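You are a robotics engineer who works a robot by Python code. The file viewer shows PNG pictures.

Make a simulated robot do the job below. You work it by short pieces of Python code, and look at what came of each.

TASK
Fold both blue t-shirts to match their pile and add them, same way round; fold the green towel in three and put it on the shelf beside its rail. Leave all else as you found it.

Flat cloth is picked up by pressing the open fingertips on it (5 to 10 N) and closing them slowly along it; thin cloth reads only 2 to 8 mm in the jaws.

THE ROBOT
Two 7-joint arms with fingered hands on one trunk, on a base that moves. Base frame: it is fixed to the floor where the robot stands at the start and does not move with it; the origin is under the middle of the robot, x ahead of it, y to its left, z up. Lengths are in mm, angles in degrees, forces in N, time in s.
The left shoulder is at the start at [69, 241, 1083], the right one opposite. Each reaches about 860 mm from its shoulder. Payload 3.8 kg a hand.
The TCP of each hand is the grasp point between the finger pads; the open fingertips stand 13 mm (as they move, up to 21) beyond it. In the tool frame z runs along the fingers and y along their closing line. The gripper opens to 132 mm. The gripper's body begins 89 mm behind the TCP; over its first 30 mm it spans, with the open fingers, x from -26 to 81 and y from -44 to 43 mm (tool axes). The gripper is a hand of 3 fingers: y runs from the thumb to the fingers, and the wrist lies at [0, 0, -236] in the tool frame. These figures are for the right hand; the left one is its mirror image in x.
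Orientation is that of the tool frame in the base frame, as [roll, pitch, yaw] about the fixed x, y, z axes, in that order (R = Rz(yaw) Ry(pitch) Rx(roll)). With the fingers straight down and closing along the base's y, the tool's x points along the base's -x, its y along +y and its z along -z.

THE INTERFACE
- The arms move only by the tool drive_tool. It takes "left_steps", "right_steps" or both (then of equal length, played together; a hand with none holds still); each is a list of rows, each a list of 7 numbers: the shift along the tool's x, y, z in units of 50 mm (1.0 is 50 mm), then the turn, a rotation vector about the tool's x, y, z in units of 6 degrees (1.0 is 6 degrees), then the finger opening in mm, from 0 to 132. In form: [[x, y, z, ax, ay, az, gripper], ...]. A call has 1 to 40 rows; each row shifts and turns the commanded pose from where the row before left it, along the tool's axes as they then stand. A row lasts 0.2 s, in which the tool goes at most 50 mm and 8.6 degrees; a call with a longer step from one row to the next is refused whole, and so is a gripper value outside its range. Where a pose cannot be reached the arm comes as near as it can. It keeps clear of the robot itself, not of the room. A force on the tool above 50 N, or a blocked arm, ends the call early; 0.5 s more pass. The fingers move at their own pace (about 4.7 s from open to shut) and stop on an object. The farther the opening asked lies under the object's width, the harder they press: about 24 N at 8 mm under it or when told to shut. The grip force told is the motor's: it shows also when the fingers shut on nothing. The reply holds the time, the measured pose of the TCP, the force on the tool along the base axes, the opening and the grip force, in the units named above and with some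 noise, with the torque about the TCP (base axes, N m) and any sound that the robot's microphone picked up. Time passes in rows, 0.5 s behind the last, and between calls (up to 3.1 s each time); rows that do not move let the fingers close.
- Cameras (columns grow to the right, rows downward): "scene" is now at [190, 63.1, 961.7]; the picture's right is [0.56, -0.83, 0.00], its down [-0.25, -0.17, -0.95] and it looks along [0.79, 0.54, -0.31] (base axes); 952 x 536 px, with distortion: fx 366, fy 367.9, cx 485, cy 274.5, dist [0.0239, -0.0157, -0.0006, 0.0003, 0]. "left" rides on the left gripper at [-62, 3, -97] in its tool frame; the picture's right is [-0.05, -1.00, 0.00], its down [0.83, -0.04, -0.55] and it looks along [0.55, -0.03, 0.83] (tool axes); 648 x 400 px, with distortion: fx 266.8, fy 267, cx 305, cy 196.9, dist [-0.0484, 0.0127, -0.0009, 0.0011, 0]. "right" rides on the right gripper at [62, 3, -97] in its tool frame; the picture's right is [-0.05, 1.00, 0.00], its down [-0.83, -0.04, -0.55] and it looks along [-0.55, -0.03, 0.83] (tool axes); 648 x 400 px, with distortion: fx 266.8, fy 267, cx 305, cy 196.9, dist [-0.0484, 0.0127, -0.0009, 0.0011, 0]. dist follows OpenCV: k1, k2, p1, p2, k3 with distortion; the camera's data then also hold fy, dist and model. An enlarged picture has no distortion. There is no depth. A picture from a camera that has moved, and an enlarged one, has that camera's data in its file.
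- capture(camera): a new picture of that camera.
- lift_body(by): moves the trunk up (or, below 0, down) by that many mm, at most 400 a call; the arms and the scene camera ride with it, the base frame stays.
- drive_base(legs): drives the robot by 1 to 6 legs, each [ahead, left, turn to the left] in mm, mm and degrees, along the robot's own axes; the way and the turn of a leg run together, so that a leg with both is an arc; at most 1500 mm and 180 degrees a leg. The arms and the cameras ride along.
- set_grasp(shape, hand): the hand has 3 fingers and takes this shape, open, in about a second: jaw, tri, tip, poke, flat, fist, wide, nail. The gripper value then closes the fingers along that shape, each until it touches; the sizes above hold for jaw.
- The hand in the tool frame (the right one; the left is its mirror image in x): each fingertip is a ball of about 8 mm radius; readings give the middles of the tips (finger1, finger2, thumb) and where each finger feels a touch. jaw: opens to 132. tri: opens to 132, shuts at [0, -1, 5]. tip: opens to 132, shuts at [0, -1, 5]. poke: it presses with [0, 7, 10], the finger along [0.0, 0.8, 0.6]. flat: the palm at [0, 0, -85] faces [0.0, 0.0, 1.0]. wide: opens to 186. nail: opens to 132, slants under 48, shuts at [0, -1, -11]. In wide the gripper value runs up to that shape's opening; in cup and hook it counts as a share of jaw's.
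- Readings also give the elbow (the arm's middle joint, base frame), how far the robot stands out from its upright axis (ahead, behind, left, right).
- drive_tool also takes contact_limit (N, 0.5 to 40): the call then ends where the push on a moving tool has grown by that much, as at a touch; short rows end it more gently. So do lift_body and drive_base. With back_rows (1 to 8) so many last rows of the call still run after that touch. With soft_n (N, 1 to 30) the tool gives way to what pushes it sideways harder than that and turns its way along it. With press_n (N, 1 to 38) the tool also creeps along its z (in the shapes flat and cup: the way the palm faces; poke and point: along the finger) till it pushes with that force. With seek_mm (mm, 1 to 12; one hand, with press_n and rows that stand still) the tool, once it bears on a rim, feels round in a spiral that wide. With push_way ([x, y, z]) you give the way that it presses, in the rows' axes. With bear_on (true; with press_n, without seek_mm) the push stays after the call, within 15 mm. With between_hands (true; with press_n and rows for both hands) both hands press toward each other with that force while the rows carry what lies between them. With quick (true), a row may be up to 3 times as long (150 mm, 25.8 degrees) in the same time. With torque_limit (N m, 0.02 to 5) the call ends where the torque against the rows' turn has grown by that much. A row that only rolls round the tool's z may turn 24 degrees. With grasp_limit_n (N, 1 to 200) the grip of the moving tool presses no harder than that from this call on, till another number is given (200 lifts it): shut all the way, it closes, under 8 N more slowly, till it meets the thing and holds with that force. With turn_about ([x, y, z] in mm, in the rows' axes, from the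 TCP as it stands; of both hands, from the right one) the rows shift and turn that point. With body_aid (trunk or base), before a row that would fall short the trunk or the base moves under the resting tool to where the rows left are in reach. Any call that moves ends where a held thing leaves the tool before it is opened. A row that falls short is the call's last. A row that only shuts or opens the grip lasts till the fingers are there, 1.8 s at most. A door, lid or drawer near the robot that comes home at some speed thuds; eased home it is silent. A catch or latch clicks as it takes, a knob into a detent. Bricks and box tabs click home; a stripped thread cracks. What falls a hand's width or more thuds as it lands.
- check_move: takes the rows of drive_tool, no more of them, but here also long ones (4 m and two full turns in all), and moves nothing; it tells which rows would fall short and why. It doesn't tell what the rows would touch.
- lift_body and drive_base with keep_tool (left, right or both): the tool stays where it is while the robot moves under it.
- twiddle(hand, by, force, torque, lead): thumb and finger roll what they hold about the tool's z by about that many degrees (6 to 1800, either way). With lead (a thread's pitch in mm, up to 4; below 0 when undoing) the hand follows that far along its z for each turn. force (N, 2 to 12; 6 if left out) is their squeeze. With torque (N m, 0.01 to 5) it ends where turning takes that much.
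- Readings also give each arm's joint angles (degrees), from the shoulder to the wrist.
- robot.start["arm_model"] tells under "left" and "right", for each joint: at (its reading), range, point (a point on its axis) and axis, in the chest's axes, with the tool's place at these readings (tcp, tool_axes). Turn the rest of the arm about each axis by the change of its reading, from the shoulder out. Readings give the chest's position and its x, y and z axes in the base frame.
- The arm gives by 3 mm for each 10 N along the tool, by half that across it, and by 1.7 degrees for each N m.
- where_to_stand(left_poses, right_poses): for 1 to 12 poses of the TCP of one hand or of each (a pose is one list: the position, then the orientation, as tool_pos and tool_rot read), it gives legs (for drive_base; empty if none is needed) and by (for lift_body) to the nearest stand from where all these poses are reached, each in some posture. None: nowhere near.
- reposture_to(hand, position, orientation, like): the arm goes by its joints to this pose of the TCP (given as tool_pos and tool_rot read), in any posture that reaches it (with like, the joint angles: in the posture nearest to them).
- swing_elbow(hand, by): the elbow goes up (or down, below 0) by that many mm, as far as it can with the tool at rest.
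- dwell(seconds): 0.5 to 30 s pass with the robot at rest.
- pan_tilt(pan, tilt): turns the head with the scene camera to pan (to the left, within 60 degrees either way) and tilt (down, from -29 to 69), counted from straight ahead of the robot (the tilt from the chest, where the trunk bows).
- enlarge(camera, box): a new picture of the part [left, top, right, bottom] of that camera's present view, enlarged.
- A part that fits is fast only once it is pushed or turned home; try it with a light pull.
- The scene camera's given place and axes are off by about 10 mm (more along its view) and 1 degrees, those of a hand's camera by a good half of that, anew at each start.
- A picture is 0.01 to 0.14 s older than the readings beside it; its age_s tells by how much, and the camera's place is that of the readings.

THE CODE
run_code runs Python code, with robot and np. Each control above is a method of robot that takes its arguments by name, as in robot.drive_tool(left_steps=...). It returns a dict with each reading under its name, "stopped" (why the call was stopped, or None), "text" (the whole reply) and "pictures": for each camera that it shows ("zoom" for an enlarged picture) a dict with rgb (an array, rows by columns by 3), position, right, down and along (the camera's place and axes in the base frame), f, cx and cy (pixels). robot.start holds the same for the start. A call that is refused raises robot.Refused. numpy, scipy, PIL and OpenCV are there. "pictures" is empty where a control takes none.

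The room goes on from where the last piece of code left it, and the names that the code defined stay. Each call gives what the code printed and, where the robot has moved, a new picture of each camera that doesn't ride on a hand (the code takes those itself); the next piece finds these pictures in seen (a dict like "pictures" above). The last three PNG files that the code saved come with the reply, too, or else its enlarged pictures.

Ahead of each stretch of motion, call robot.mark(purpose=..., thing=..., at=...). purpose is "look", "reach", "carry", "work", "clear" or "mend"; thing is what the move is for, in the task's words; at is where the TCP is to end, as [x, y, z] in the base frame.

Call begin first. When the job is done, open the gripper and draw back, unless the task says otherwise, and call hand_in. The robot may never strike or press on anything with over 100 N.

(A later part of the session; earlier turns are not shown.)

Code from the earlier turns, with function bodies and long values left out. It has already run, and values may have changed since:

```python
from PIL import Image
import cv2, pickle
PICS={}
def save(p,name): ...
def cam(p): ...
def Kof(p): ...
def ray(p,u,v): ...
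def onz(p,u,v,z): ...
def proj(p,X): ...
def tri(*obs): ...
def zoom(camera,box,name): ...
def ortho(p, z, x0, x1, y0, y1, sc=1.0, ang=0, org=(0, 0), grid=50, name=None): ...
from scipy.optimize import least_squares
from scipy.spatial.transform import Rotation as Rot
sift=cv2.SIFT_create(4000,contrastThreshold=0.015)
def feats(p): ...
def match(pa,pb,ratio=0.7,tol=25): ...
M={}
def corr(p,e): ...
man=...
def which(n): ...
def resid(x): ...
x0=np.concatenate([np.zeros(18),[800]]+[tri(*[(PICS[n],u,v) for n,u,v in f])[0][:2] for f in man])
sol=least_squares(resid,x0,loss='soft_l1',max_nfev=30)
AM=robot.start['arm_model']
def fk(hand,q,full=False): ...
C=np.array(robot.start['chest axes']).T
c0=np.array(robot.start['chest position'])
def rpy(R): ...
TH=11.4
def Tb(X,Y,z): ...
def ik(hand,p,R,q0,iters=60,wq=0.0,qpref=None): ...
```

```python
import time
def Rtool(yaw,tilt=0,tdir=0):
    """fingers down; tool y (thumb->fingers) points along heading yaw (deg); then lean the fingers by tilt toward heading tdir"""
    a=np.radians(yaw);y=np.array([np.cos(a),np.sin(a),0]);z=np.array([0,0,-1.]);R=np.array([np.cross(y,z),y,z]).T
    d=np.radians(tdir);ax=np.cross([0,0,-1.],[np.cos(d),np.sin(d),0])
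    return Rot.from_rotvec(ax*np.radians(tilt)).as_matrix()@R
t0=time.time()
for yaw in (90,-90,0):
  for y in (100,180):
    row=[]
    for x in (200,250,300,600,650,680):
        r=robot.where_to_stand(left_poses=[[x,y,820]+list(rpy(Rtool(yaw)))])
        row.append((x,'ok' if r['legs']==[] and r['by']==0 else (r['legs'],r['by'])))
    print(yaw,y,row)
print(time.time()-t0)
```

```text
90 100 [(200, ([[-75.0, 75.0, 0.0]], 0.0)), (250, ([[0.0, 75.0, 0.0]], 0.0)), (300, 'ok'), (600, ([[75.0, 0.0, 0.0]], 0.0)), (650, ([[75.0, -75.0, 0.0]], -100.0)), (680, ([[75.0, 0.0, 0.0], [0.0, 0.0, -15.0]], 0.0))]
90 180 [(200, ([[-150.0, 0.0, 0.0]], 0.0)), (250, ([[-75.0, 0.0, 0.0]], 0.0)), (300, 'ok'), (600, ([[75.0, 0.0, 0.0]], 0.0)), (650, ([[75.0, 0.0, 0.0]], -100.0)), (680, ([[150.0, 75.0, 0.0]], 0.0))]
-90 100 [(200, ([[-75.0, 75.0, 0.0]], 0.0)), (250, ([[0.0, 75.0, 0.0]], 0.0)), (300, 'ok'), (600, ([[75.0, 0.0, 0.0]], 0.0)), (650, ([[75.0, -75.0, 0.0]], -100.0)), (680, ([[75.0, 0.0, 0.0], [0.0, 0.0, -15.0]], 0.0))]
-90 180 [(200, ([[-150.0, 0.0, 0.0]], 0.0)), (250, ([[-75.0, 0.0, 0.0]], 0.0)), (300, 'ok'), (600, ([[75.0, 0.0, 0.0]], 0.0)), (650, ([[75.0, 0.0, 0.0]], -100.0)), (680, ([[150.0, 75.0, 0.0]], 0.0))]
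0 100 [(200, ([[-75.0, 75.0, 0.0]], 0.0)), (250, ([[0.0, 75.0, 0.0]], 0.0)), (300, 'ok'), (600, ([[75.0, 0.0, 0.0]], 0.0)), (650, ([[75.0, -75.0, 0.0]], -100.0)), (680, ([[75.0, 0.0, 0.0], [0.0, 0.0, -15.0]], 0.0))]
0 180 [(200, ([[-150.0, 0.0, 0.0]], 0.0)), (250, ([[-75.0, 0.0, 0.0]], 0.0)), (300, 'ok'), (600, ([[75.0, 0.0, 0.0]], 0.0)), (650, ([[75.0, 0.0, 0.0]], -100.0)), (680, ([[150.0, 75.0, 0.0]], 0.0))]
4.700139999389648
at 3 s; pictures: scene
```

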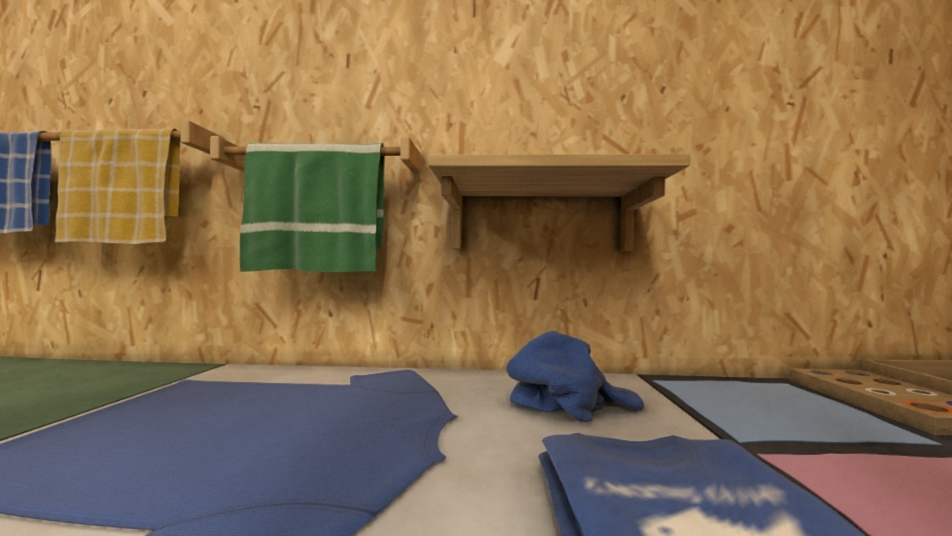

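```python
LAST=robot.start
def upd(r):
    global LAST; LAST=r; return r
def toT(p):
    a=np.radians(TH);p=np.array(p,float);return np.array([p[0]*np.cos(a)+p[1]*np.sin(a),-p[0]*np.sin(a)+p[1]*np.cos(a),p[2]])
def RzT(): return Rot.from_euler('z',TH,degrees=True).as_matrix()
def baseT():
    x,y,h=LAST['robot x, y, heading'];p=toT([x,y,0]);return np.array([p[0],p[1],h-TH])
def leg_to(X,Y,H=0):
    x,y,h=LAST['robot x, y, heading'];g=Tb(X,Y,0);dh=H+TH-h
    d=Rot.from_euler('z',-(h+dh/2),degrees=True).apply([g[0]-x,g[1]-y,0])
    k=1/np.sinc(np.radians(dh)/2/np.pi)
    return [float(d[0]*k),float(d[1]*k),float(dh)]
def brief(r=None):
    r=r or LAST
    print('t',r['t'],'stopped',r['stopped'],'baseT',baseT(),'chest',r['chest position'])
    for h in ('left','right'):
        R=RzT().T@Rot.from_euler('xyz',r[h+'_tool_rot'],degrees=True).as_matrix()
        print(' ',h,'T',toT(r[h+'_tool_pos']).round(1),'z',R[:,2],'y',R[:,1],'F',RzT().T@np.array(r[h+'_force']),'gap',r[h+'_finger_gap'],'grip',r[h+'_grip_force'],'q',r[h+'_joint angles'],'elb',toT(r[h+'_elbow']).round(0))
    for k in r:
        if 'sound' in k or 'touch' in k or 'heard' in k: print('  ',k,r[k])
def cap(c,name):
    p=robot.capture(camera=c)['pictures'][c]; p=dict(p); p['cam']=c; save(p,name); return p
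robot.mark(purpose='reach',thing='flat blue t-shirt',at=list(Tb(376,335,1295)))
r=upd(robot.drive_base(legs=[leg_to(70,335)]));print(r['text'])
r=upd(robot.pan_tilt(pan=0,tilt=20));brief()
p=cap('scene','s3');print(cam(p));cap('left','left1');cap('right','right1');
```

```text
t: 6.6
left_tool_pos: [248.6, 757.5, 1227.0]
left_tool_rot: [-179.6, -0.4, -168.6]
left_force: [-0.6, 0.1, -0.4]
left_wrist_torque: [-0.02, -0.1, 0.01]
left_finger_gap: 131.8
left_grip_force: 0.0
left_shape: jaw
left_fingertips: [[-11.9, 74.1, 5.3], [12.1, 75.0, 5.2], [-0.2, -74.7, 4.6]]
left_joint angles: [41.8, 143.0, 9.8, 91.5, -34.5, 110.3, -69.1]
left_elbow: [-19.9, 787.9, 1338.1]
right_tool_pos: [300.4, 402.7, 1295.2]
right_tool_rot: [180.0, -0.2, -168.5]
right_force: [-0.1, 0.3, -0.1]
right_wrist_torque: [-0.06, -0.02, 0.01]
right_finger_gap: 131.8
right_grip_force: 0.2
right_shape: jaw
right_fingertips: [[11.9, 74.5, 5.5], [-11.8, 73.8, 5.4], [-0.1, -75.1, 4.2]]
right_joint angles: [168.7, 43.6, -77.8, 75.1, 143.1, -115.1, -7.1]
right_elbow: [302.9, 144.0, 1384.0]
trunk travel left (down, up): [-392.0, 89.0]
robot x, y, heading: [0.6, 343.3, 11.5]
stands out: [410.0, 280.0, 520.0, 330.0]
chest position: [35.9, 349.0, 1092.6]
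chest axes: [[0.8891, 0.1834, -0.4194], [-0.2016, 0.9795, 0.0009], [0.4109, 0.0838, 0.9078]]
head pan, tilt: [15.1, 0.0]
t 7.8 stopped None baseT [ 68.5 336.7   0.1] chest [36.0, 350.3, 1092.6]
  left T [ 393.8  694.9 1226.7] z [-0.01 -0.01 -1.  ] y [-0.    1.   -0.01] F [-0.1   0.02 -0.1 ] gap 131.8 grip 0.1 q [41.8, 143.0, 9.8, 91.5, -34.6, 110.3, -69.1] elb [ 136.  776. 1338.]
  right T [ 374.   336.9 1295. ] z [-0. -0. -1.] y [-0.  1.  0.] F [-0.18  0.14  0.1 ] gap 131.8 grip 0.0 q [168.7, 43.6, -77.8, 75.1, 143.1, -115.1, -7.1] elb [ 325.   81. 1384.]
{'position': [205.0, 385.2, 957.6], 'right': [0.202, -0.979, 0.0], 'down': [-0.334, -0.069, -0.94], 'along': [0.921, 0.19, -0.341], 'f': 366.0, 'cx': 485.0, 'cy': 274.5, 'fy': 367.9, 'dist': [0.024, -0.016, -0.001, 0.0, 0.0], 'model': 'radial', 'age_s': 0.09, 'cam': 'scene'}
at 8 s; pictures: scene, s3.png, left1.png, right1.png
```

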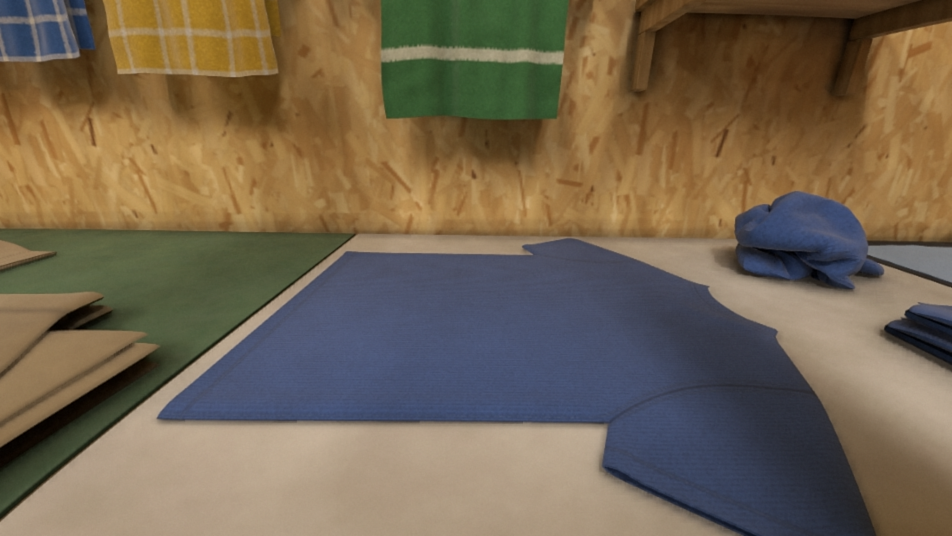

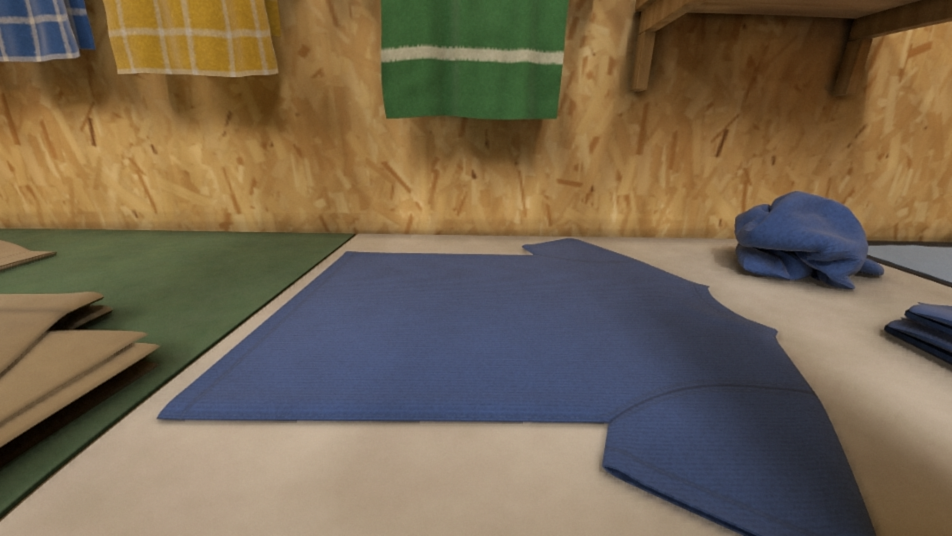

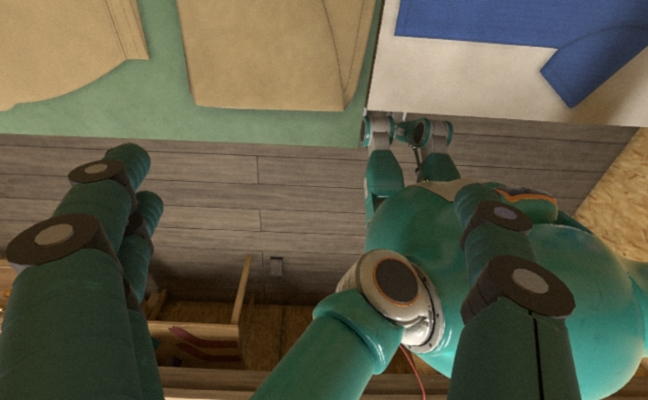

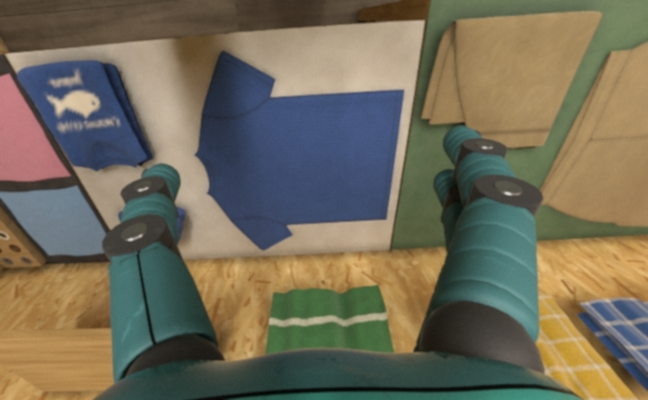

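```python
feat={
'tab_fr':[('s1',662,345),('right0',211,98),('right1',6,55)],
'slv_tip_n':[('s0',381,411),('right0',422,53),('left0',372,78),('right1',222,51),('left1',570,108)],
'slv_hem_n':[('s0',333,341),('right0',468,72),('left0',313,51),('right1',275,79),('left1',540,70),('s3',603,466)],
'hem_n':[('s0',190,288),('right0',604,56),('left0',155,55),('right1',404,90),('left1',394,35),('s3',158,418)],
'tab_fl':[('s0',44,327),('left0',172,127),('right1',424,20),('left1',366,110)],
'col_n':[('s0',591,319),('right0',376,163),('s1',192,289),('s2',446,457),('right1',196,154),('s3',777,331)],
'col_f':[('s0',600,287),('right0',381,200),('s1',208,247),('s2',458,416),('right1',207,194),('s3',709,287)],
'tab_br':[('s1',419,185),('right0',289,277),('s0',822,269),('s2',637,374)],
'pit_n':[('s0',366,329),('right0',463,90),('left0',320,24),('right1',271,97),('left1',559,49),('s3',607,423)],
'hem_f':[('right1',386,219),('s3',346,252),('s0',367,235)],
'slv_tip_f':[('right1',263,250),('s3',572,238),('right0',426,246)],
'slv_hem_f':[('right1',292,234),('s3',522,245),('s0',495,243)],
'tab_bl':[('right1',390,249),('s3',357,233),('s0',394,226),('s2',225,365)]}
names=list(feat)
def resid(x):
    E=x[:18].reshape(3,6); zt=x[18]
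    P={n:corr(PICS[n],E[which(n)]) for n in ('s0','s1','s2','s3','right0','left0','right1','left1')}
    r=[]
    for (a,b),L in M.items():
        for o in L[::6]:
            o1,w1=ray(P[a],*o[0]);o2,w2=ray(P[b],*o[1])
            t=o2-o1;n=np.cross(t,w1);n/=np.linalg.norm(n)
            r.append(n@w2*366/1.0)
    for i,k in enumerate(names):
        X=np.array([x[19+2*i],x[20+2*i],zt+(0 if k.startswith('tab') else 3)])
        for n,u,v in feat[k]: r+=list((proj(P[n],X)[0]-[u,v])/1.0)
    r+=list(E[0]/[0.7,0.7,0.7,7,7,10])+list(E[1]/[.45,.45,.45,4,4,6])+list(E[2]/[.45,.45,.45,4,4,6])
    return np.array(r)
M['s0','s3']=match(PICS['s0'],PICS['s3']);M['s2','s3']=match(PICS['s2'],PICS['s3'])
x0=np.concatenate([np.zeros(18),[800]]+[tri(*[(PICS[n],u,v) for n,u,v in feat[k]])[0][:2] for k in names])
sol=least_squares(resid,x0,loss='soft_l1',max_nfev=30)
print(np.round(sol.x[:18].reshape(3,6),2),sol.x[18])
for i,k in enumerate(names): print(k,toT([sol.x[19+2*i],sol.x[20+2*i],0])[:2].round(0))
print(np.round(sol.fun[-140:],1))
ERR={'scene':sol.x[:6],'right':sol.x[6:12],'left':sol.x[12:18]}
def cp(n):
    p=PICS[n] if isinstance(n,str) else n
    c=p.get('cam') or {'s':'scene','r':'right','l':'left'}[n[0]]
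    return corr(p,ERR[c])
def triT(*obs):
    X,e=tri(*[(cp(n),u,v) for n,u,v in obs]);return toT(X).round(0),e
print('towel bl',triT(('s0',399,140),('s2',240,271),('s3',385,119),('right1',378,286)))
print('towel br',triT(('s0',521,139),('s2',376,270),('s3',557,119),('right1',274,293)))
print('bracket l bottom',triT(('s0',610,111),('s2',454,249),('s1',147,25),('s3',639,92)))
print('bracket r bottom',triT(('s0',857,107),('s2',627,251),('s1',396,44),('s3',842,96)))
print('shelf front left low',triT(('s2',429,165),('right1',113,332)))
```

```text
[[ -0.7    1.13  -0.81 -14.77 -12.04 -29.94]
 [ -0.45   0.5    0.42   1.14   5.05 -17.89]
 [  0.13  -0.41  -0.7   -6.84  -1.64  -0.8 ]] 801.5570728278581
tab_fr [ 324. -276.]
slv_tip_n [348. 178.]
slv_hem_n [410. 280.]
hem_n [445. 557.]
tab_fl [317. 579.]
col_n [572.  57.]
col_f [686.  58.]
tab_br [ 940. -280.]
pit_n [445. 266.]
hem_f [804. 560.]
slv_tip_f [910. 182.]
slv_hem_f [853. 280.]
tab_bl [932. 585.]
[-0.5 -1.  -0.7 -0.9  0.2  0.1  0.   1.   0.4 -0.3 -0.3 -1.8 -0.9 -0.1  0.4  0.9  0.5 -0.4  1.3  0.3  1.5  1.   2.  -0.  -0.3 -1.3  0.8  0.9 -0.4 -0.2  0.1
  1.  -2.  -0.5  0.6 -1.  -0.8  0.3  0.3  0.1  0.5 -0.4  1.   0.1 -1.  -0.6  0.5 -0.6  0.6  0.6  1.5 -0.5 -0.5 -1.5 -1.2 -1.  -0.5  0.4  0.8 -0.  -1.8  1.2
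 -0.  -0.  -0.3 -1.2 -1.2 -1.9  0.1  0.7  0.2 -0.5 -0.7 -0.4 -0.4 -0.6  0.3 -0.4 -0.4 -0.  -0.2  0.7 -0.4 -0.3  3.4  0.6 -0.4  0.  -1.9  1.4  0.4  0.  -1.6
 -0.   0.1 -0.4  0.7 -0.   0.3  0.5  0.1 -0.3 -0.1  0.5 -0.4  1.  -0.5 -0.2  0.2  1.8  0.   1.9 -0.   0.9 -0.8  0.1 -0.1  0.8 -1.2 -0.8  0.3 -0.9 -1.   1.6
 -1.2 -2.1 -1.7 -3.  -1.   1.1  0.9  0.3  1.3 -3.   0.3 -0.9 -1.6 -1.7 -0.4 -0.1]
towel bl (array([ 852.,  496., 1000.]), [1.2, 0.7, 1.1, 1.5])
towel br (array([ 858.,  238., 1004.]), [1.1, 1.8, 0.8, 2.8])
bracket l bottom (array([ 921.,   95., 1050.]), [3.8, 2.8, 2.3, 1.0])
bracket r bottom (array([ 932., -254., 1052.]), [4.4, 0.4, 3.7, 0.8])
shelf front left low (array([ 662.,   74., 1179.]), [39.8, 39.8])
at 8 s; pictures: none, as the robot has not moved
```

```python
def basecorr(p,b):
    q=dict(p);R=Rot.from_euler('z',b[2],degrees=True).as_matrix();c=np.array([0,343,0.])
    for k in('right','down','along'): q[k]=R@np.array(p[k])
    q['position']=R@(np.array(p['position'])-c)+c+np.array([b[0],b[1],0]);return q
NF=len(names)
def resid2(x,sb,sf):
    E=x[:18].reshape(3,6); zt=x[18]; b=x[19+2*NF:22+2*NF]; fs=x[22+2*NF:]
    P={}
    for n in ('s0','s1','s2','s3','right0','left0','right1','left1'):
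        q=corr(PICS[n],E[which(n)]);k=1+fs[which(n)]/100;q['f']=q['f']*k;q['fy']=q['fy']*k
        P[n]=basecorr(q,b) if n in('s3','right1','left1') else q
    r=[]
    for (a,bb),L in M.items():
        for o in L[::6]:
            o1,w1=ray(P[a],*o[0]);o2,w2=ray(P[bb],*o[1])
            t=o2-o1;n=np.cross(t,w1);n/=np.linalg.norm(n)
            r.append(n@w2*366/1.0)
    for i,k in enumerate(names):
        X=np.array([x[19+2*i],x[20+2*i],zt+(0 if k.startswith('tab') else 3)])
        for n,u,v in feat[k]: r+=list((proj(P[n],X)[0]-[u,v])/1.0)
    r+=list(E[0]/[0.7,0.7,0.7,7,7,10])+list(E[1]/[.45,.45,.45,4,4,6])+list(E[2]/[.45,.45,.45,4,4,6])+list(b/np.array([10,10,1])/sb)+list(fs/sf)
    return np.array(r)
for sb,sf in ((1,0.01),(0.01,2),(1,2)):
    s2_=least_squares(resid2,np.concatenate([sol.x,np.zeros(6)]),loss='soft_l1',max_nfev=25,args=(sb,sf))
    print(sb,sf,'cost',round(s2_.cost,1),'vs',round(sol.cost,1));print(np.round(s2_.x[:18].reshape(3,6),2),s2_.x[18],s2_.x[-6:])
    print({k:toT([s2_.x[19+2*i],s2_.x[20+2*i],0])[:2].round(0).tolist() for i,k in enumerate(names)})
```

```text
1 0.01 cost 1353.4 vs 1357.1
[[ -0.71   1.06  -0.83 -14.45 -12.55 -31.85]
 [ -0.2    0.62   0.28   0.34   0.79 -11.19]
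 [ -0.06  -0.21  -0.74  -0.94  -0.79   7.76]] 806.7503836975982 [-1.36 -7.31 -0.14  0.   -0.    0.  ]
{'tab_fr': [320.0, -270.0], 'slv_tip_n': [342.0, 174.0], 'slv_hem_n': [402.0, 273.0], 'hem_n': [437.0, 545.0], 'tab_fl': [311.0, 566.0], 'col_n': [561.0, 56.0], 'col_f': [672.0, 57.0], 'tab_br': [920.0, -273.0], 'pit_n': [436.0, 260.0], 'hem_f': [787.0, 547.0], 'slv_tip_f': [889.0, 178.0], 'slv_hem_f': [834.0, 273.0], 'tab_bl': [910.0, 570.0]}
0.01 2 cost 881.7 vs 1357.1
[[   0.19    0.39   -1.      4.89  -76.61 -111.9 ]
 [  -1.98    0.27    0.27  -14.68   23.76  -85.92]
 [  -1.18   -0.19    0.02   10.53   37.11  -11.34]] 878.9000865667732 [ 0.02 -0.   -0.   11.48 -1.25 -9.39]
{'tab_fr': [311.0, -293.0], 'slv_tip_n': [335.0, 157.0], 'slv_hem_n': [394.0, 258.0], 'hem_n': [431.0, 538.0], 'tab_fl': [307.0, 559.0], 'col_n': [561.0, 43.0], 'col_f': [684.0, 46.0], 'tab_br': [951.0, -290.0], 'pit_n': [429.0, 246.0], 'hem_f': [806.0, 545.0], 'slv_tip_f': [912.0, 174.0], 'slv_hem_f': [853.0, 269.0], 'tab_bl': [932.0, 569.0]}
1 2 cost 869.8 vs 1357.1
[[   0.27    0.57   -0.94    4.66  -68.29 -112.2 ]
 [  -1.66    0.21    0.53  -15.05    0.83  -64.43]
 [  -0.62   -0.33    0.31   31.     43.02   -2.07]] 884.3900374862415 [  2.8  -21.32  -0.3   11.44  -0.76  -4.34]
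{'tab_fr': [295.0, -275.0], 'slv_tip_n': [318.0, 147.0], 'slv_hem_n': [375.0, 240.0], 'hem_n': [412.0, 501.0], 'tab_fl': [295.0, 522.0], 'col_n': [530.0, 38.0], 'col_f': [644.0, 40.0], 'tab_br': [889.0, -273.0], 'pit_n': [409.0, 228.0], 'hem_f': [761.0, 504.0], 'slv_tip_f': [856.0, 157.0], 'slv_hem_f': [801.0, 247.0], 'tab_bl': [880.0, 525.0]}
at 8 s; pictures: none, as the robot has not moved
```

```python
def und(p,pts):
    K,d=Kof(p);return cv2.undistortPoints(np.array(pts,float)[:,None],K,d,P=K)[:,0]
M2={}
for (a,b),L in M.items():
    if len(L)<12: print(a,b,'few',len(L));continue
    A=und(PICS[a],[o[0] for o in L]);B=und(PICS[b],[o[1] for o in L])
    H,inl=cv2.findHomography(A,B,cv2.RANSAC,1.0)
    M2[a,b]=[o for o,i in zip(L,inl[:,0]) if i]
    print(a,b,len(L),len(M2[a,b]),np.median([toT(o[2])[0] for o in M2[a,b]]))
Mall=M;M=M2
for sb,sf in ((0.01,0.01),(1,0.01),(1,1)):
    s2_=least_squares(resid2,np.concatenate([x0,np.zeros(6)]),loss='soft_l1',max_nfev=25,args=(sb,sf))
    print(sb,sf,'cost',round(s2_.cost,1));print(np.round(s2_.x[:18].reshape(3,6),2),s2_.x[18],s2_.x[-6:])
    print({k:toT([s2_.x[19+2*i],s2_.x[20+2*i],0])[:2].round(0).tolist() for i,k in enumerate(names)})
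    if (sb,sf)==(1,0.01): best=s2_
```

```text
s0 s1 154 72 1140.4908480508998
s0 s2 501 303 1163.6018725178442
s1 s2 222 157 1177.9842949856636
s0 s3 279 209 941.8402030411779
s2 s3 322 245 952.2565425938637
0.01 0.01 cost 99.4
[[ -0.82   0.51  -0.86  -2.55  -4.39 -24.1 ]
 [ -0.08   0.17   0.22  -1.62   2.92  -2.95]
 [  0.54  -0.26  -0.59   1.05  -2.93   5.05]] 793.8883422588513 [ 0.01 -0.41 -0.01 -0.   -0.    0.  ]
{'tab_fr': [322.0, -280.0], 'slv_tip_n': [350.0, 168.0], 'slv_hem_n': [412.0, 270.0], 'hem_n': [445.0, 545.0], 'tab_fl': [318.0, 568.0], 'col_n': [574.0, 51.0], 'col_f': [688.0, 53.0], 'tab_br': [929.0, -272.0], 'pit_n': [446.0, 257.0], 'hem_f': [788.0, 544.0], 'slv_tip_f': [901.0, 179.0], 'slv_hem_f': [835.0, 275.0], 'tab_bl': [913.0, 567.0]}
1 0.01 cost 44.5
[[ -0.62   0.77  -0.8   -8.07  -8.53 -29.24]
 [ -0.28   0.4    0.33  -1.17   1.22 -10.68]
 [  0.08  -0.27  -0.55   0.11  -2.89   6.78]] 801.5513940591765 [-0.05 -4.28 -0.13 -0.   -0.    0.  ]
{'tab_fr': [319.0, -276.0], 'slv_tip_n': [345.0, 171.0], 'slv_hem_n': [406.0, 271.0], 'hem_n': [441.0, 544.0], 'tab_fl': [314.0, 567.0], 'col_n': [566.0, 53.0], 'col_f': [678.0, 54.0], 'tab_br': [929.0, -277.0], 'pit_n': [440.0, 258.0], 'hem_f': [794.0, 549.0], 'slv_tip_f': [897.0, 176.0], 'slv_hem_f': [840.0, 272.0], 'tab_bl': [918.0, 573.0]}
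1 1 cost 43.9
[[ -0.64   0.78  -0.8   -7.92  -7.85 -27.78]
 [ -0.21   0.39   0.34  -1.17   1.7   -5.53]
 [  0.12  -0.26  -0.55   0.17  -3.46   6.34]] 800.6423733171009 [-0.13 -4.4  -0.12 -0.24 -0.69  0.23]
{'tab_fr': [320.0, -277.0], 'slv_tip_n': [345.0, 170.0], 'slv_hem_n': [407.0, 271.0], 'hem_n': [441.0, 544.0], 'tab_fl': [314.0, 567.0], 'col_n': [566.0, 53.0], 'col_f': [678.0, 54.0], 'tab_br': [929.0, -277.0], 'pit_n': [440.0, 257.0], 'hem_f': [794.0, 549.0], 'slv_tip_f': [897.0, 176.0], 'slv_hem_f': [840.0, 272.0], 'tab_bl': [918.0, 573.0]}
at 8 s; pictures: none, as the robot has not moved
```

```python
ERR={'scene':best.x[:6],'right':best.x[6:12],'left':best.x[12:18]}
def orthoT(n,z,x0,x1,y0,y1,sc=1.0,name='o1',grid=50):
    return ortho(cp(n),z,x0,x1,y0,y1,sc,TH,grid=grid,name=name)
orthoT('right1',804,280,980,-320,620,1.2,'o1');
print('pile top corners: near-left',triT(('s1',364,374),('right0',314,88)),' near-right',triT(('s1',602,296),('right0',228,111)))
print('far-left',triT(('s1',306,246),('right0',336,171),('s2',543,440),('s0',702,314)),'far-right',triT(('s1',487,221),('right0',262,193)))
print('collar pts',triT(('s1',344,236),('right0',322,183),('s2',578,434)),triT(('s1',441,224),('right0',281,194),('s2',672,436)))
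print('towel bl',triT(('s0',399,140),('s2',240,271),('s3',385,119),('right1',378,286)))
print('towel br',triT(('s0',521,139),('s2',376,270),('s3',557,119),('right1',274,293)))
print('bracket l bottom',triT(('s0',610,111),('s2',454,249),('s1',147,25),('s3',639,92)))
print('bracket r bottom',triT(('s0',857,107),('s2',627,251),('s1',396,44),('s3',842,96)))
def onX(n,u,v,X):
    o,w=ray(cp(n),u,v);o=toT(o);w=toT(w);return (o+w*(X-o[0])/w[0]).round(0)
def onZ(n,u,v,z): return toT(onz(cp(n),u,v,z)).round(1)
bl=onX('s2',462,196,940);print('shelf underside at wall',bl,onX('s2',640,197,940))
print('shelf front low',onZ('s2',429,165,bl[2]),onZ('s2',690,165,bl[2]))
X=onZ('s2',429,165,bl[2])[0];print('shelf top',onX('s2',429,154,X))
print('towel top',onX('s2',247,144,865),onX('s2',382,144,865))
orthoT('right0',835,300,650,-320,20,2.5,'o2');
```

```text
pile top corners: near-left (array([351., -59., 827.]), [6.0, 6.0])  near-right (array([ 349., -238.,  838.]), [1.0, 1.0])
far-left (array([547., -48., 837.]), [0.2, 1.6, 0.9, 0.9]) far-right (array([ 561., -244.,  833.]), [4.8, 4.8])
collar pts (array([573., -86., 832.]), [1.5, 0.6, 2.0]) (array([ 581., -194.,  830.]), [2.8, 1.0, 3.8])
towel bl (array([843., 490., 997.]), [0.5, 1.4, 2.0, 1.1])
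towel br (array([ 852.,  235., 1001.]), [2.3, 3.1, 0.3, 4.8])
bracket l bottom (array([ 918.,   93., 1048.]), [3.6, 2.4, 0.8, 1.8])
bracket r bottom (array([ 935., -256., 1049.]), [3.5, 0.2, 2.6, 1.1])
shelf underside at wall [ 940.   83. 1160.] [ 940. -281. 1159.]
shelf front low [ 717.   106.9 1160. ] [ 720.5 -270.9 1160. ]
shelf top [ 717.  107. 1176.]
towel top [ 865.  492. 1241.] [ 865.  228. 1242.]
at 8 s; pictures: o1.png, o2.png
```

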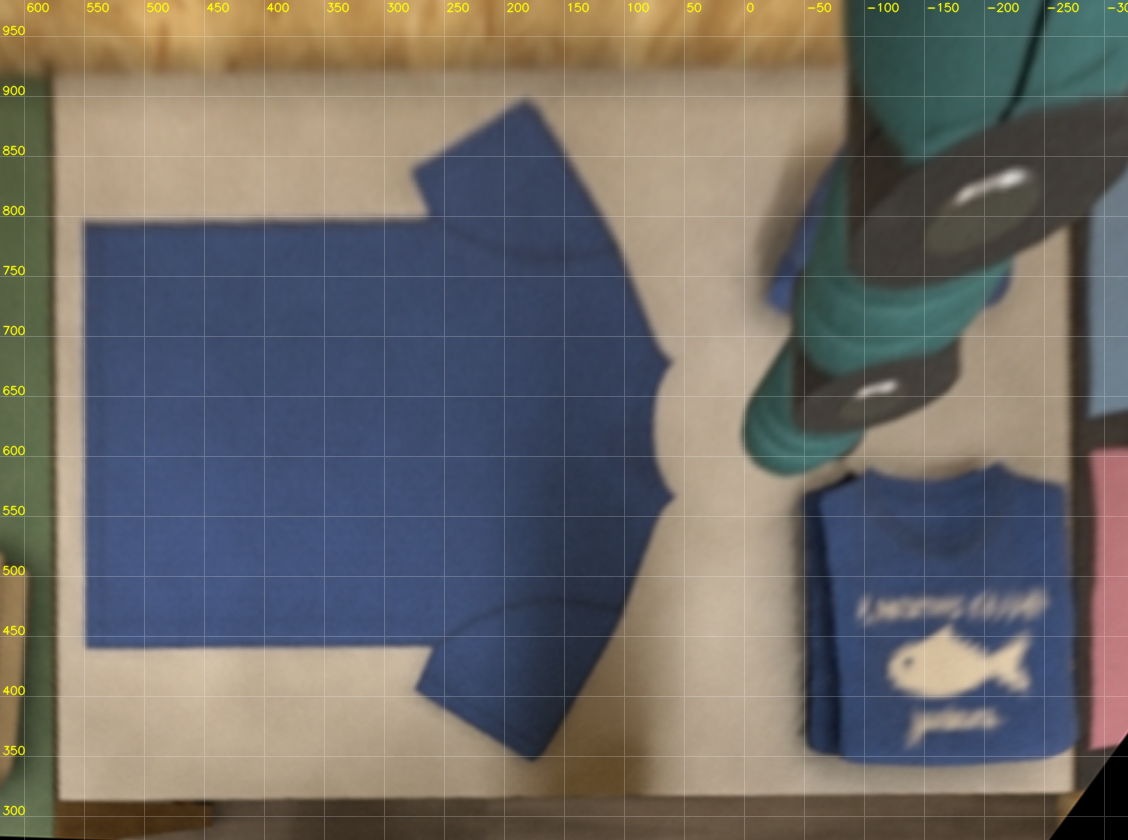

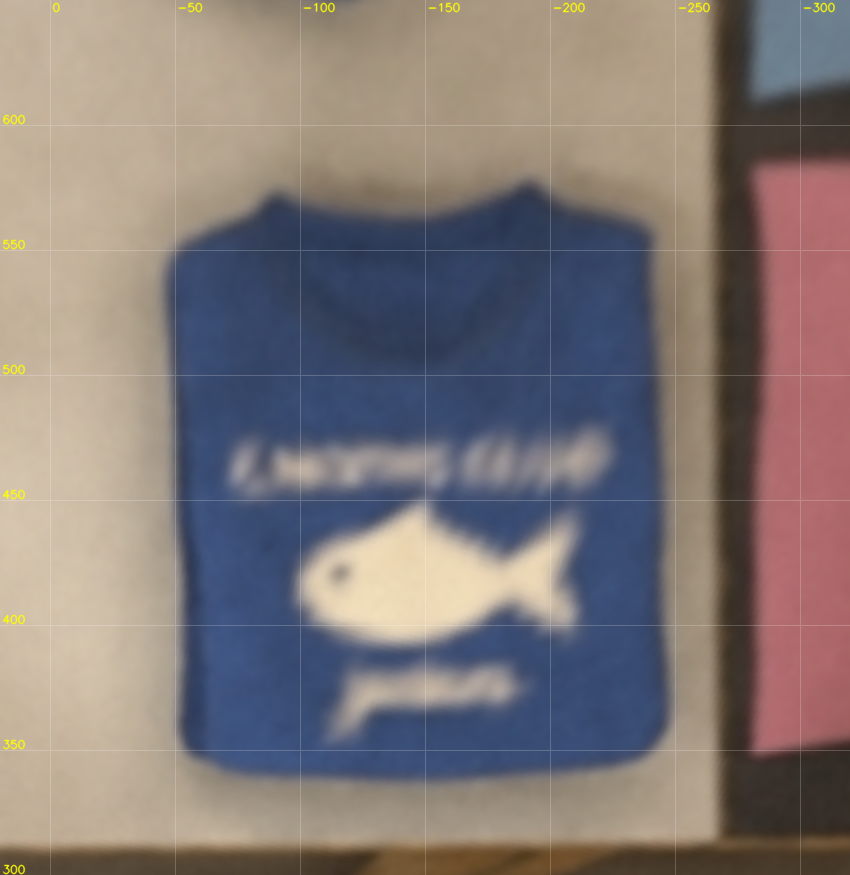

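```python
from scipy.spatial.transform import Slerp
from scipy.interpolate import PchipInterpolator
def poseT(h,r=None):
    r=r or LAST
    return toT(r[h+'_tool_pos']),RzT().T@Rot.from_euler('xyz',r[h+'_tool_rot'],degrees=True).as_matrix()
GRIP={'left':132.,'right':132.}
def rows_from(p0,R0,seq):
    rows=[]
    for p,R,g in seq:
        d=R0.T@(np.array(p,float)-p0)/50;w=np.degrees(Rot.from_matrix(R0.T@R).as_rotvec())/6
        rows.append([float(x) for x in d]+[float(x) for x in w]+[float(np.clip(g,0,132))]);p0=np.array(p,float);R0=R
    return rows
def spline(h,wps,start=None):
    """wps: list of (p,R,g); returns f(s), s in 0..len(wps)"""
    p0,R0=start[:2] if start else poseT(h); g0=start[2] if start else GRIP[h]
    P=[p0];Rs=[R0];G=[g0]
    for w in wps:
        P.append(np.array(w[0],float) if w[0] is not None else P[-1]);Rs.append(w[1] if w[1] is not None else Rs[-1]);G.append(w[2] if len(w)>2 and w[2] is not None else G[-1])
    s=np.arange(len(P));fp=PchipInterpolator(s,np.array(P));fr=Slerp(s,Rot.from_matrix(np.array(Rs)))
    return lambda t:(fp(t),fr(np.clip(t,0,s[-1])).as_matrix(),np.interp(t,s,G))
def plan(L=None,R=None,v=35,w=7,starts={},ease=True,gv=5.5):
    W={k:x for k,x in (('left',L),('right',R)) if x}
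    n=len(next(iter(W.values())));F={k:spline(k,x,starts.get(k)) for k,x in W.items()}
    ts=np.linspace(0,n,n*40+1);cost=np.zeros(len(ts)-1)
    vv=np.broadcast_to(v,(n,))[np.minimum((ts[:-1]+1e-9).astype(int),n-1)]
    for k,f in F.items():
        p,Rm,g=f(ts)
        c=np.maximum(np.linalg.norm(np.diff(p,axis=0),axis=1)/vv,np.degrees((Rot.from_matrix(Rm[:-1]).inv()*Rot.from_matrix(Rm[1:])).magnitude())/w)
        if gv: c=np.maximum(c,np.abs(np.diff(g))/gv)
        cost=np.maximum(cost,c)
    cum=np.concatenate([[0],np.cumsum(cost+1e-6)]);tot=cum[-1]
    N=max(1,int(np.ceil(tot+(1 if ease and tot>2 else 0))))
    wt=np.ones(N)
    if ease and tot>2: wt[0]=wt[-1]=0.5
    u=np.cumsum(wt)/wt.sum()*tot;tt=np.interp(u,cum,ts)
    return {k:[f(t) for t in tt] for k,f in F.items()}
def check(S):
    kw={k+'_steps':rows_from(*poseT(k),s) for k,s in S.items()}
    return robot.check_move(**kw)['text']
def run(S,quiet=False,**kw):
    N=len(next(iter(S.values())));rows={k:rows_from(*poseT(k),s) for k,s in S.items()}
    for i in range(0,N,40):
        r=upd(robot.drive_tool(**{k+'_steps':x[i:i+40] for k,x in rows.items()},**kw))
        for k in S: GRIP[k]=rows[k][min(i+39,N-1)][6]
        if r['stopped']: break
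    if not quiet: brief(r)
    return r
def mark(purpose,thing,p): robot.mark(purpose=purpose,thing=thing,at=[float(x) for x in Tb(*p)])
RY=Rtool(90)
Lw=[((458,508,900),RY,45),((458,508,825),RY,45),((523,490,885),Rtool(90,10,180),45),((590,490,835),Rtool(90,25,180),45)]
Rw=[((388,194,900),RY,45),((388,194,825),RY,45),((523,212,950),Rtool(90,10,180),45),((655,212,835),Rtool(90,25,180),45)]
print(check({'left':Lw,'right':Rw}))
print(check({'left':Lw[:2],'right':Rw[:2]}))
```

```text
left hand would fall short: row 3, 4 (row 3: joint 1, 2 at its end (1 is at the shoulder); short by 68.0 mm and 8.0 degrees; another posture of the arm reaches the last pose; with body_aid the robot looks for a place from which the rows are in reach)
left fingertips at the last pose, as now bent (base frame): [[476.0, 671.0, 826.0], [454.0, 666.0, 836.0], [495.0, 522.0, 832.0]]
right fingertips at the last pose, as now bent (base frame): [[573.0, 406.0, 836.0], [594.0, 411.0, 825.0], [613.0, 263.0, 832.0]]
every row is in reach
left fingertips at the last pose, as now bent (base frame): [[346.0, 663.0, 820.0], [322.0, 658.0, 820.0], [364.0, 514.0, 821.0]]
right fingertips at the last pose, as now bent (base frame): [[316.0, 336.0, 820.0], [339.0, 341.0, 820.0], [357.0, 192.0, 821.0]]
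at 8 s; pictures: scene
```

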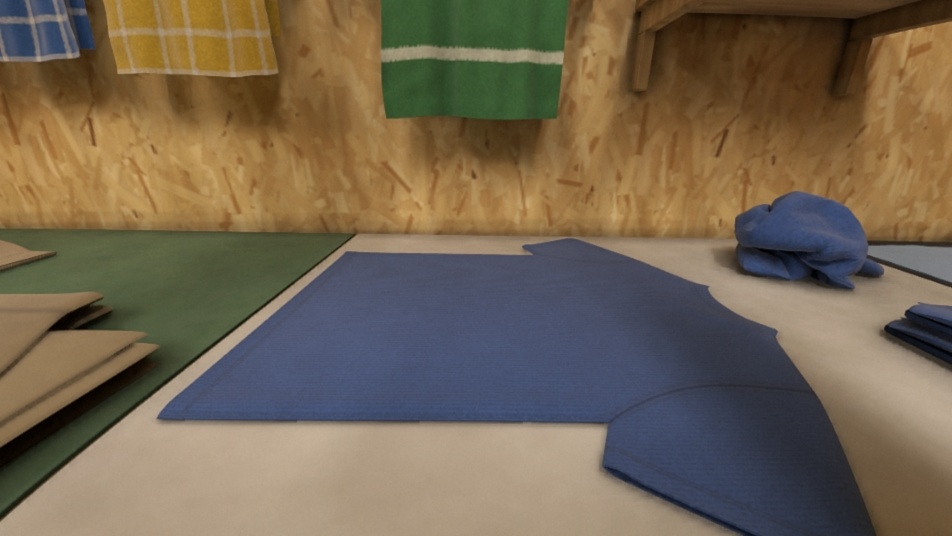

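```python
def chestT(base=None):
    C=RzT().T@np.array(LAST['chest axes']).T;c=toT(LAST['chest position'])
    if base is not None:
        b=baseT();Rz=Rot.from_euler('z',base[2]-b[2],degrees=True).as_matrix()
        c=Rz@(c-[b[0],b[1],0])+[base[0],base[1],0];C=Rz@C
    return c,C
def sols(h,p,R,base=None,n=40,seed=0):
    c,C=chestT(base);rg=np.array(AM[h]['range']);rs=np.random.RandomState(seed);out=[]
    for i in range(n):
        q0=rs.uniform(rg[:,0]*0.8,rg[:,1]*0.8);q0[3]=rs.uniform(30,110)
        q,e=ik(h,C.T@(np.array(p)-c),C.T@R,q0)
        if e<1:
            el=C@fk(h,q,True)[2][3]+c;mg=np.min(np.minimum(q-rg[:,0],rg[:,1]-q))
            out.append((mg,q,el))
    out.sort(key=lambda o:-o[0]);return out
for h,Wp in (('left',Lw),('right',Rw)):
    for w in (Wp[0],Wp[3]):
        print(h,w[0])
        for mg,q,el in sols(h,w[0],w[1])[:9]: print('  ',round(mg),q.round(0),el.round(0))
```

```text
left (458, 508, 900)
   14 [ 145.   72. -117.  130.  -73.   63.  -15.] [ 359.  760. 1263.]
   12 [ 88.  66. -46. 129. -87. 103.  -8.] [ 387.  790. 1067.]
   10 [ 160.   64. -137.  129.  -65.   50.  -21.] [ 347.  719. 1317.]
   5 [-58. 142.  91. 121. 102. -79. 163.] [ 345.  780. 1188.]
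   5 [-51. 142.  83. 121. 105. -75. 162.] [ 343.  775. 1205.]
   2 [ 80.  59. -35. 129. -90. 113.  -8.] [ 391.  775. 1020.]
   1 [-31. 146.  60. 122. 113. -64. 158.] [ 331.  750. 1258.]
   1 [-32. 146.  61. 122. 113. -64. 158.] [ 331.  750. 1258.]
   1 [ 96.  71. -58. 130.  96. -95. 171.] [ 383.  796. 1107.]
left (590, 490, 835)
   28 [ 121.   45. -110.   67.  130.  -87.  127.] [ 460.  649. 1154.]
   22 [ 128.   41. -125.   67.  -37.   81.  -60.] [ 459.  625. 1184.]
   9 [ 134.   37. -138.   67.  -26.   77.  -66.] [ 457.  598. 1203.]
   7 [  99.   44.  -65.   67.  100. -108.  136.] [ 454.  674. 1054.]
   7 [ 122.  -16.  113.   67.   79.  106. -118.] [ 413.  383. 1084.]
   7 [ 122.  -16.  111.   67. -100. -106.   62.] [ 413.  382. 1081.]
   5 [ 118.  -17.  103.   68.  -95. -110.   61.] [ 411.  383. 1063.]
   3 [ 116.  -18.  101.   68.   87.  112. -119.] [ 410.  384. 1057.]
   3 [ 95.  42. -57.  67. -86. 112. -43.] [ 452.  670. 1035.]
right (388, 194, 900)
   3 [-59. 144.  96. 134. 101. -80.  -1.] [ 355.  -99. 1185.]
   2 [  83.   56.  -39.  142.   95. -111.   10.] [ 409.  -83. 1026.]
   2 [ 167.   58. -138.  142.  113.  -42.   -6.] [ 338.  -10. 1349.]
   1 [  82.   55.  -37.  142.   95. -114.   11.] [ 409.  -78. 1015.]
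   1 [-33. 146.  69. 135. 110. -64.  -5.] [ 336.  -75. 1256.]
   1 [ 169.   57. -141.  142.  114.  -40.   -8.] [ 334.   -1. 1356.]
   1 [-65. 144. 102. 135. 100. -83.  -0.] [ 358. -102. 1169.]
   1 [  82.   54.  -37.  141.   95. -114.   11.] [ 409.  -78. 1013.]
   1 [-33. 146.  68. 135. 110. -64.  -5.] [ 336.  -74. 1258.]
right (655, 212, 835)
   18 [ 120.   25. -125.   29.  -33.   97.  110.] [ 475.  129. 1113.]
   11 [112.  27. -89.  29. -67. 104. 116.] [ 475.  112. 1086.]
   10 [ 122.    4.  137.   29. -120. -103.  -93.] [ 460.  201. 1100.]
   10 [111.  27. -85.  29. -71. 105. 116.] [ 475.  111. 1082.]
   6 [ 107.   26.  -70.   29.   96. -109.  -63.] [ 474.  111. 1070.]
   4 [ 115.   -1.  101.   29.  -87. -111.  -95.] [ 456.  208. 1070.]
   3 [114.  -1. 100.  29.  95. 112.  85.] [ 456.  208. 1069.]
   3 [ 105.   25.  -59.   29.   85. -112.  -63.] [ 473.  112. 1060.]
   3 [ 105.   25.  -59.   29.   85. -112.  -63.] [ 473.  112. 1059.]
at 8 s; pictures: none, as the robot has not moved
```

```python
def repost(h,p,R,like=None):
    kw=dict(hand=h,position=[float(x) for x in Tb(*p)],orientation=[float(x) for x in rpy(RzT()@R)])
    if like is not None: kw['like']=[float(x) for x in like]
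    r=upd(robot.reposture_to(**kw));return r
mark('reach','near hem corner and sleeve of the flat blue t-shirt',(458,508,860))
r=repost('left',(465,515,1000),RY,[120,72,-90,128,-78,80,-10]);brief()
S=plan(L=[((458,508,865),RY,45)],R=[((388,194,865),RY,45)])
print(len(S['left']),check(S))
```

```text
t 11.3 stopped None baseT [ 68.5 336.7   0.1] chest [35.9, 350.3, 1092.6]
  left T [ 464.9  515.  1000. ] z [ 0.  0. -1.] y [0. 1. 0.] F [ 0.08 -0.12 -0.1 ] gap 131.8 grip 0.1 q [127.7, 78.3, -78.1, 123.6, -65.9, 90.8, -16.5] elb [ 354.  792. 1220.]
  right T [ 373.8  337.1 1295. ] z [-0. -0. -1.] y [-0.  1. -0.] F [-0.18  0.14 -0.1 ] gap 131.8 grip 0.1 q [168.6, 43.6, -77.8, 75.1, 143.1, -115.1, -7.1] elb [ 325.   81. 1384.]
17 every row is in reach
left fingertips at the last pose, as now bent (base frame): [[346.0, 664.0, 861.0], [322.0, 659.0, 861.0], [364.0, 516.0, 862.0]]
right fingertips at the last pose, as now bent (base frame): [[315.0, 337.0, 860.0], [339.0, 342.0, 860.0], [356.0, 193.0, 861.0]]
at 11 s; pictures: scene
```

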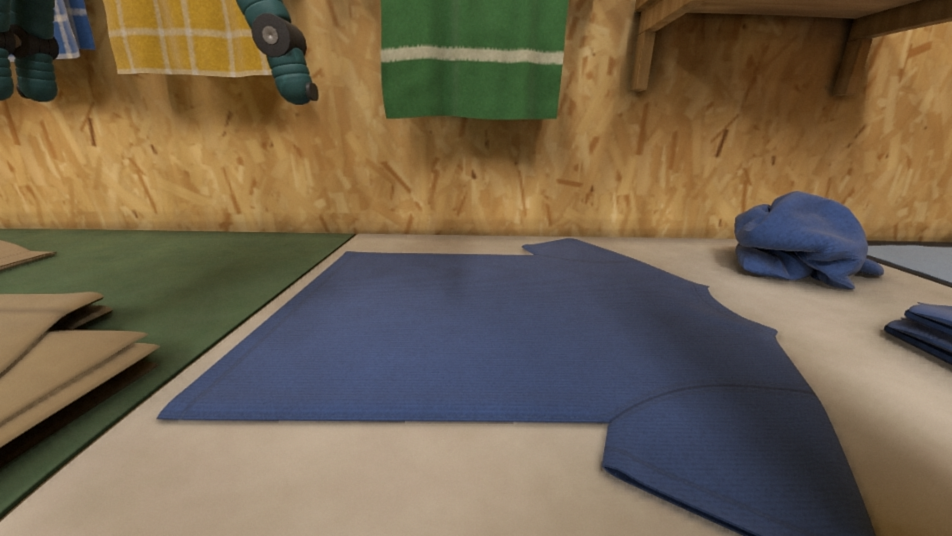

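```python
cap('left','left2')
r=run(S);print(r['left_fingertips'],r['right_fingertips'])
def tips(h,r=None):
    r=r or LAST;p,R=poseT(h,r);return p+np.array(r[h+'_fingertips'])@R.T
def overlay(n,pts,name,col=(255,0,0),sc=1.5):
    im=np.ascontiguousarray(np.asarray(PICS[n]['rgb']).astype(np.uint8));im=cv2.resize(im,None,fx=sc,fy=sc,interpolation=cv2.INTER_CUBIC)
    for u,v in proj(cp(n),[Tb(*p) for p in pts]): cv2.drawMarker(im,(int((u+.5)*sc),int((v+.5)*sc)),col,cv2.MARKER_CROSS,10,1)
    Image.fromarray(im).save(name+'.png')
cap('left','left3');cap('right','right3');cap('scene','s4')
for h in('left','right'):
    t=tips(h);print(t);overlay(h+'3',list(t)+[(p[0],p[1],804) for p in t],'ov_'+h)
```

```text
t 15.1 stopped None baseT [ 68.5 336.7   0.1] chest [35.6, 350.4, 1093.5]
  left T [458.7 508.7 865.2] z [-0.   -0.01 -1.  ] y [-0.    1.   -0.01] F [-0.02  0.41  0.3 ] gap 42.9 grip 0.0 q [113.7, 74.2, -86.6, 130.2, -84.9, 76.9, -10.2] elb [ 379.  791. 1166.]
  right T [387.4 194.8 864.8] z [-0. -0. -1.] y [ 0.  1. -0.] F [0.02 0.1  0.  ] gap 42.1 grip 0.0 q [122.7, 69.9, -94.6, 143.1, 93.3, -71.7, 8.0] elb [ 396.  -89. 1193.]
[[-12.1, 28.5, 5.1], [11.9, 29.2, 5.6], [0.7, -31.2, 4.5]] [[12.1, 28.7, 4.8], [-11.8, 29.0, 4.7], [-0.3, -28.6, 4.1]]
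[[470.72 537.17 859.91]
 [446.72 537.82 859.49]
 [458.03 477.45 860.87]]
[[375.44 223.5  860.  ]
 [399.34 223.72 860.1 ]
 [387.64 166.16 860.7 ]]
at 15 s; pictures: scene, s4.png, ov_left.png, ov_right.png
```

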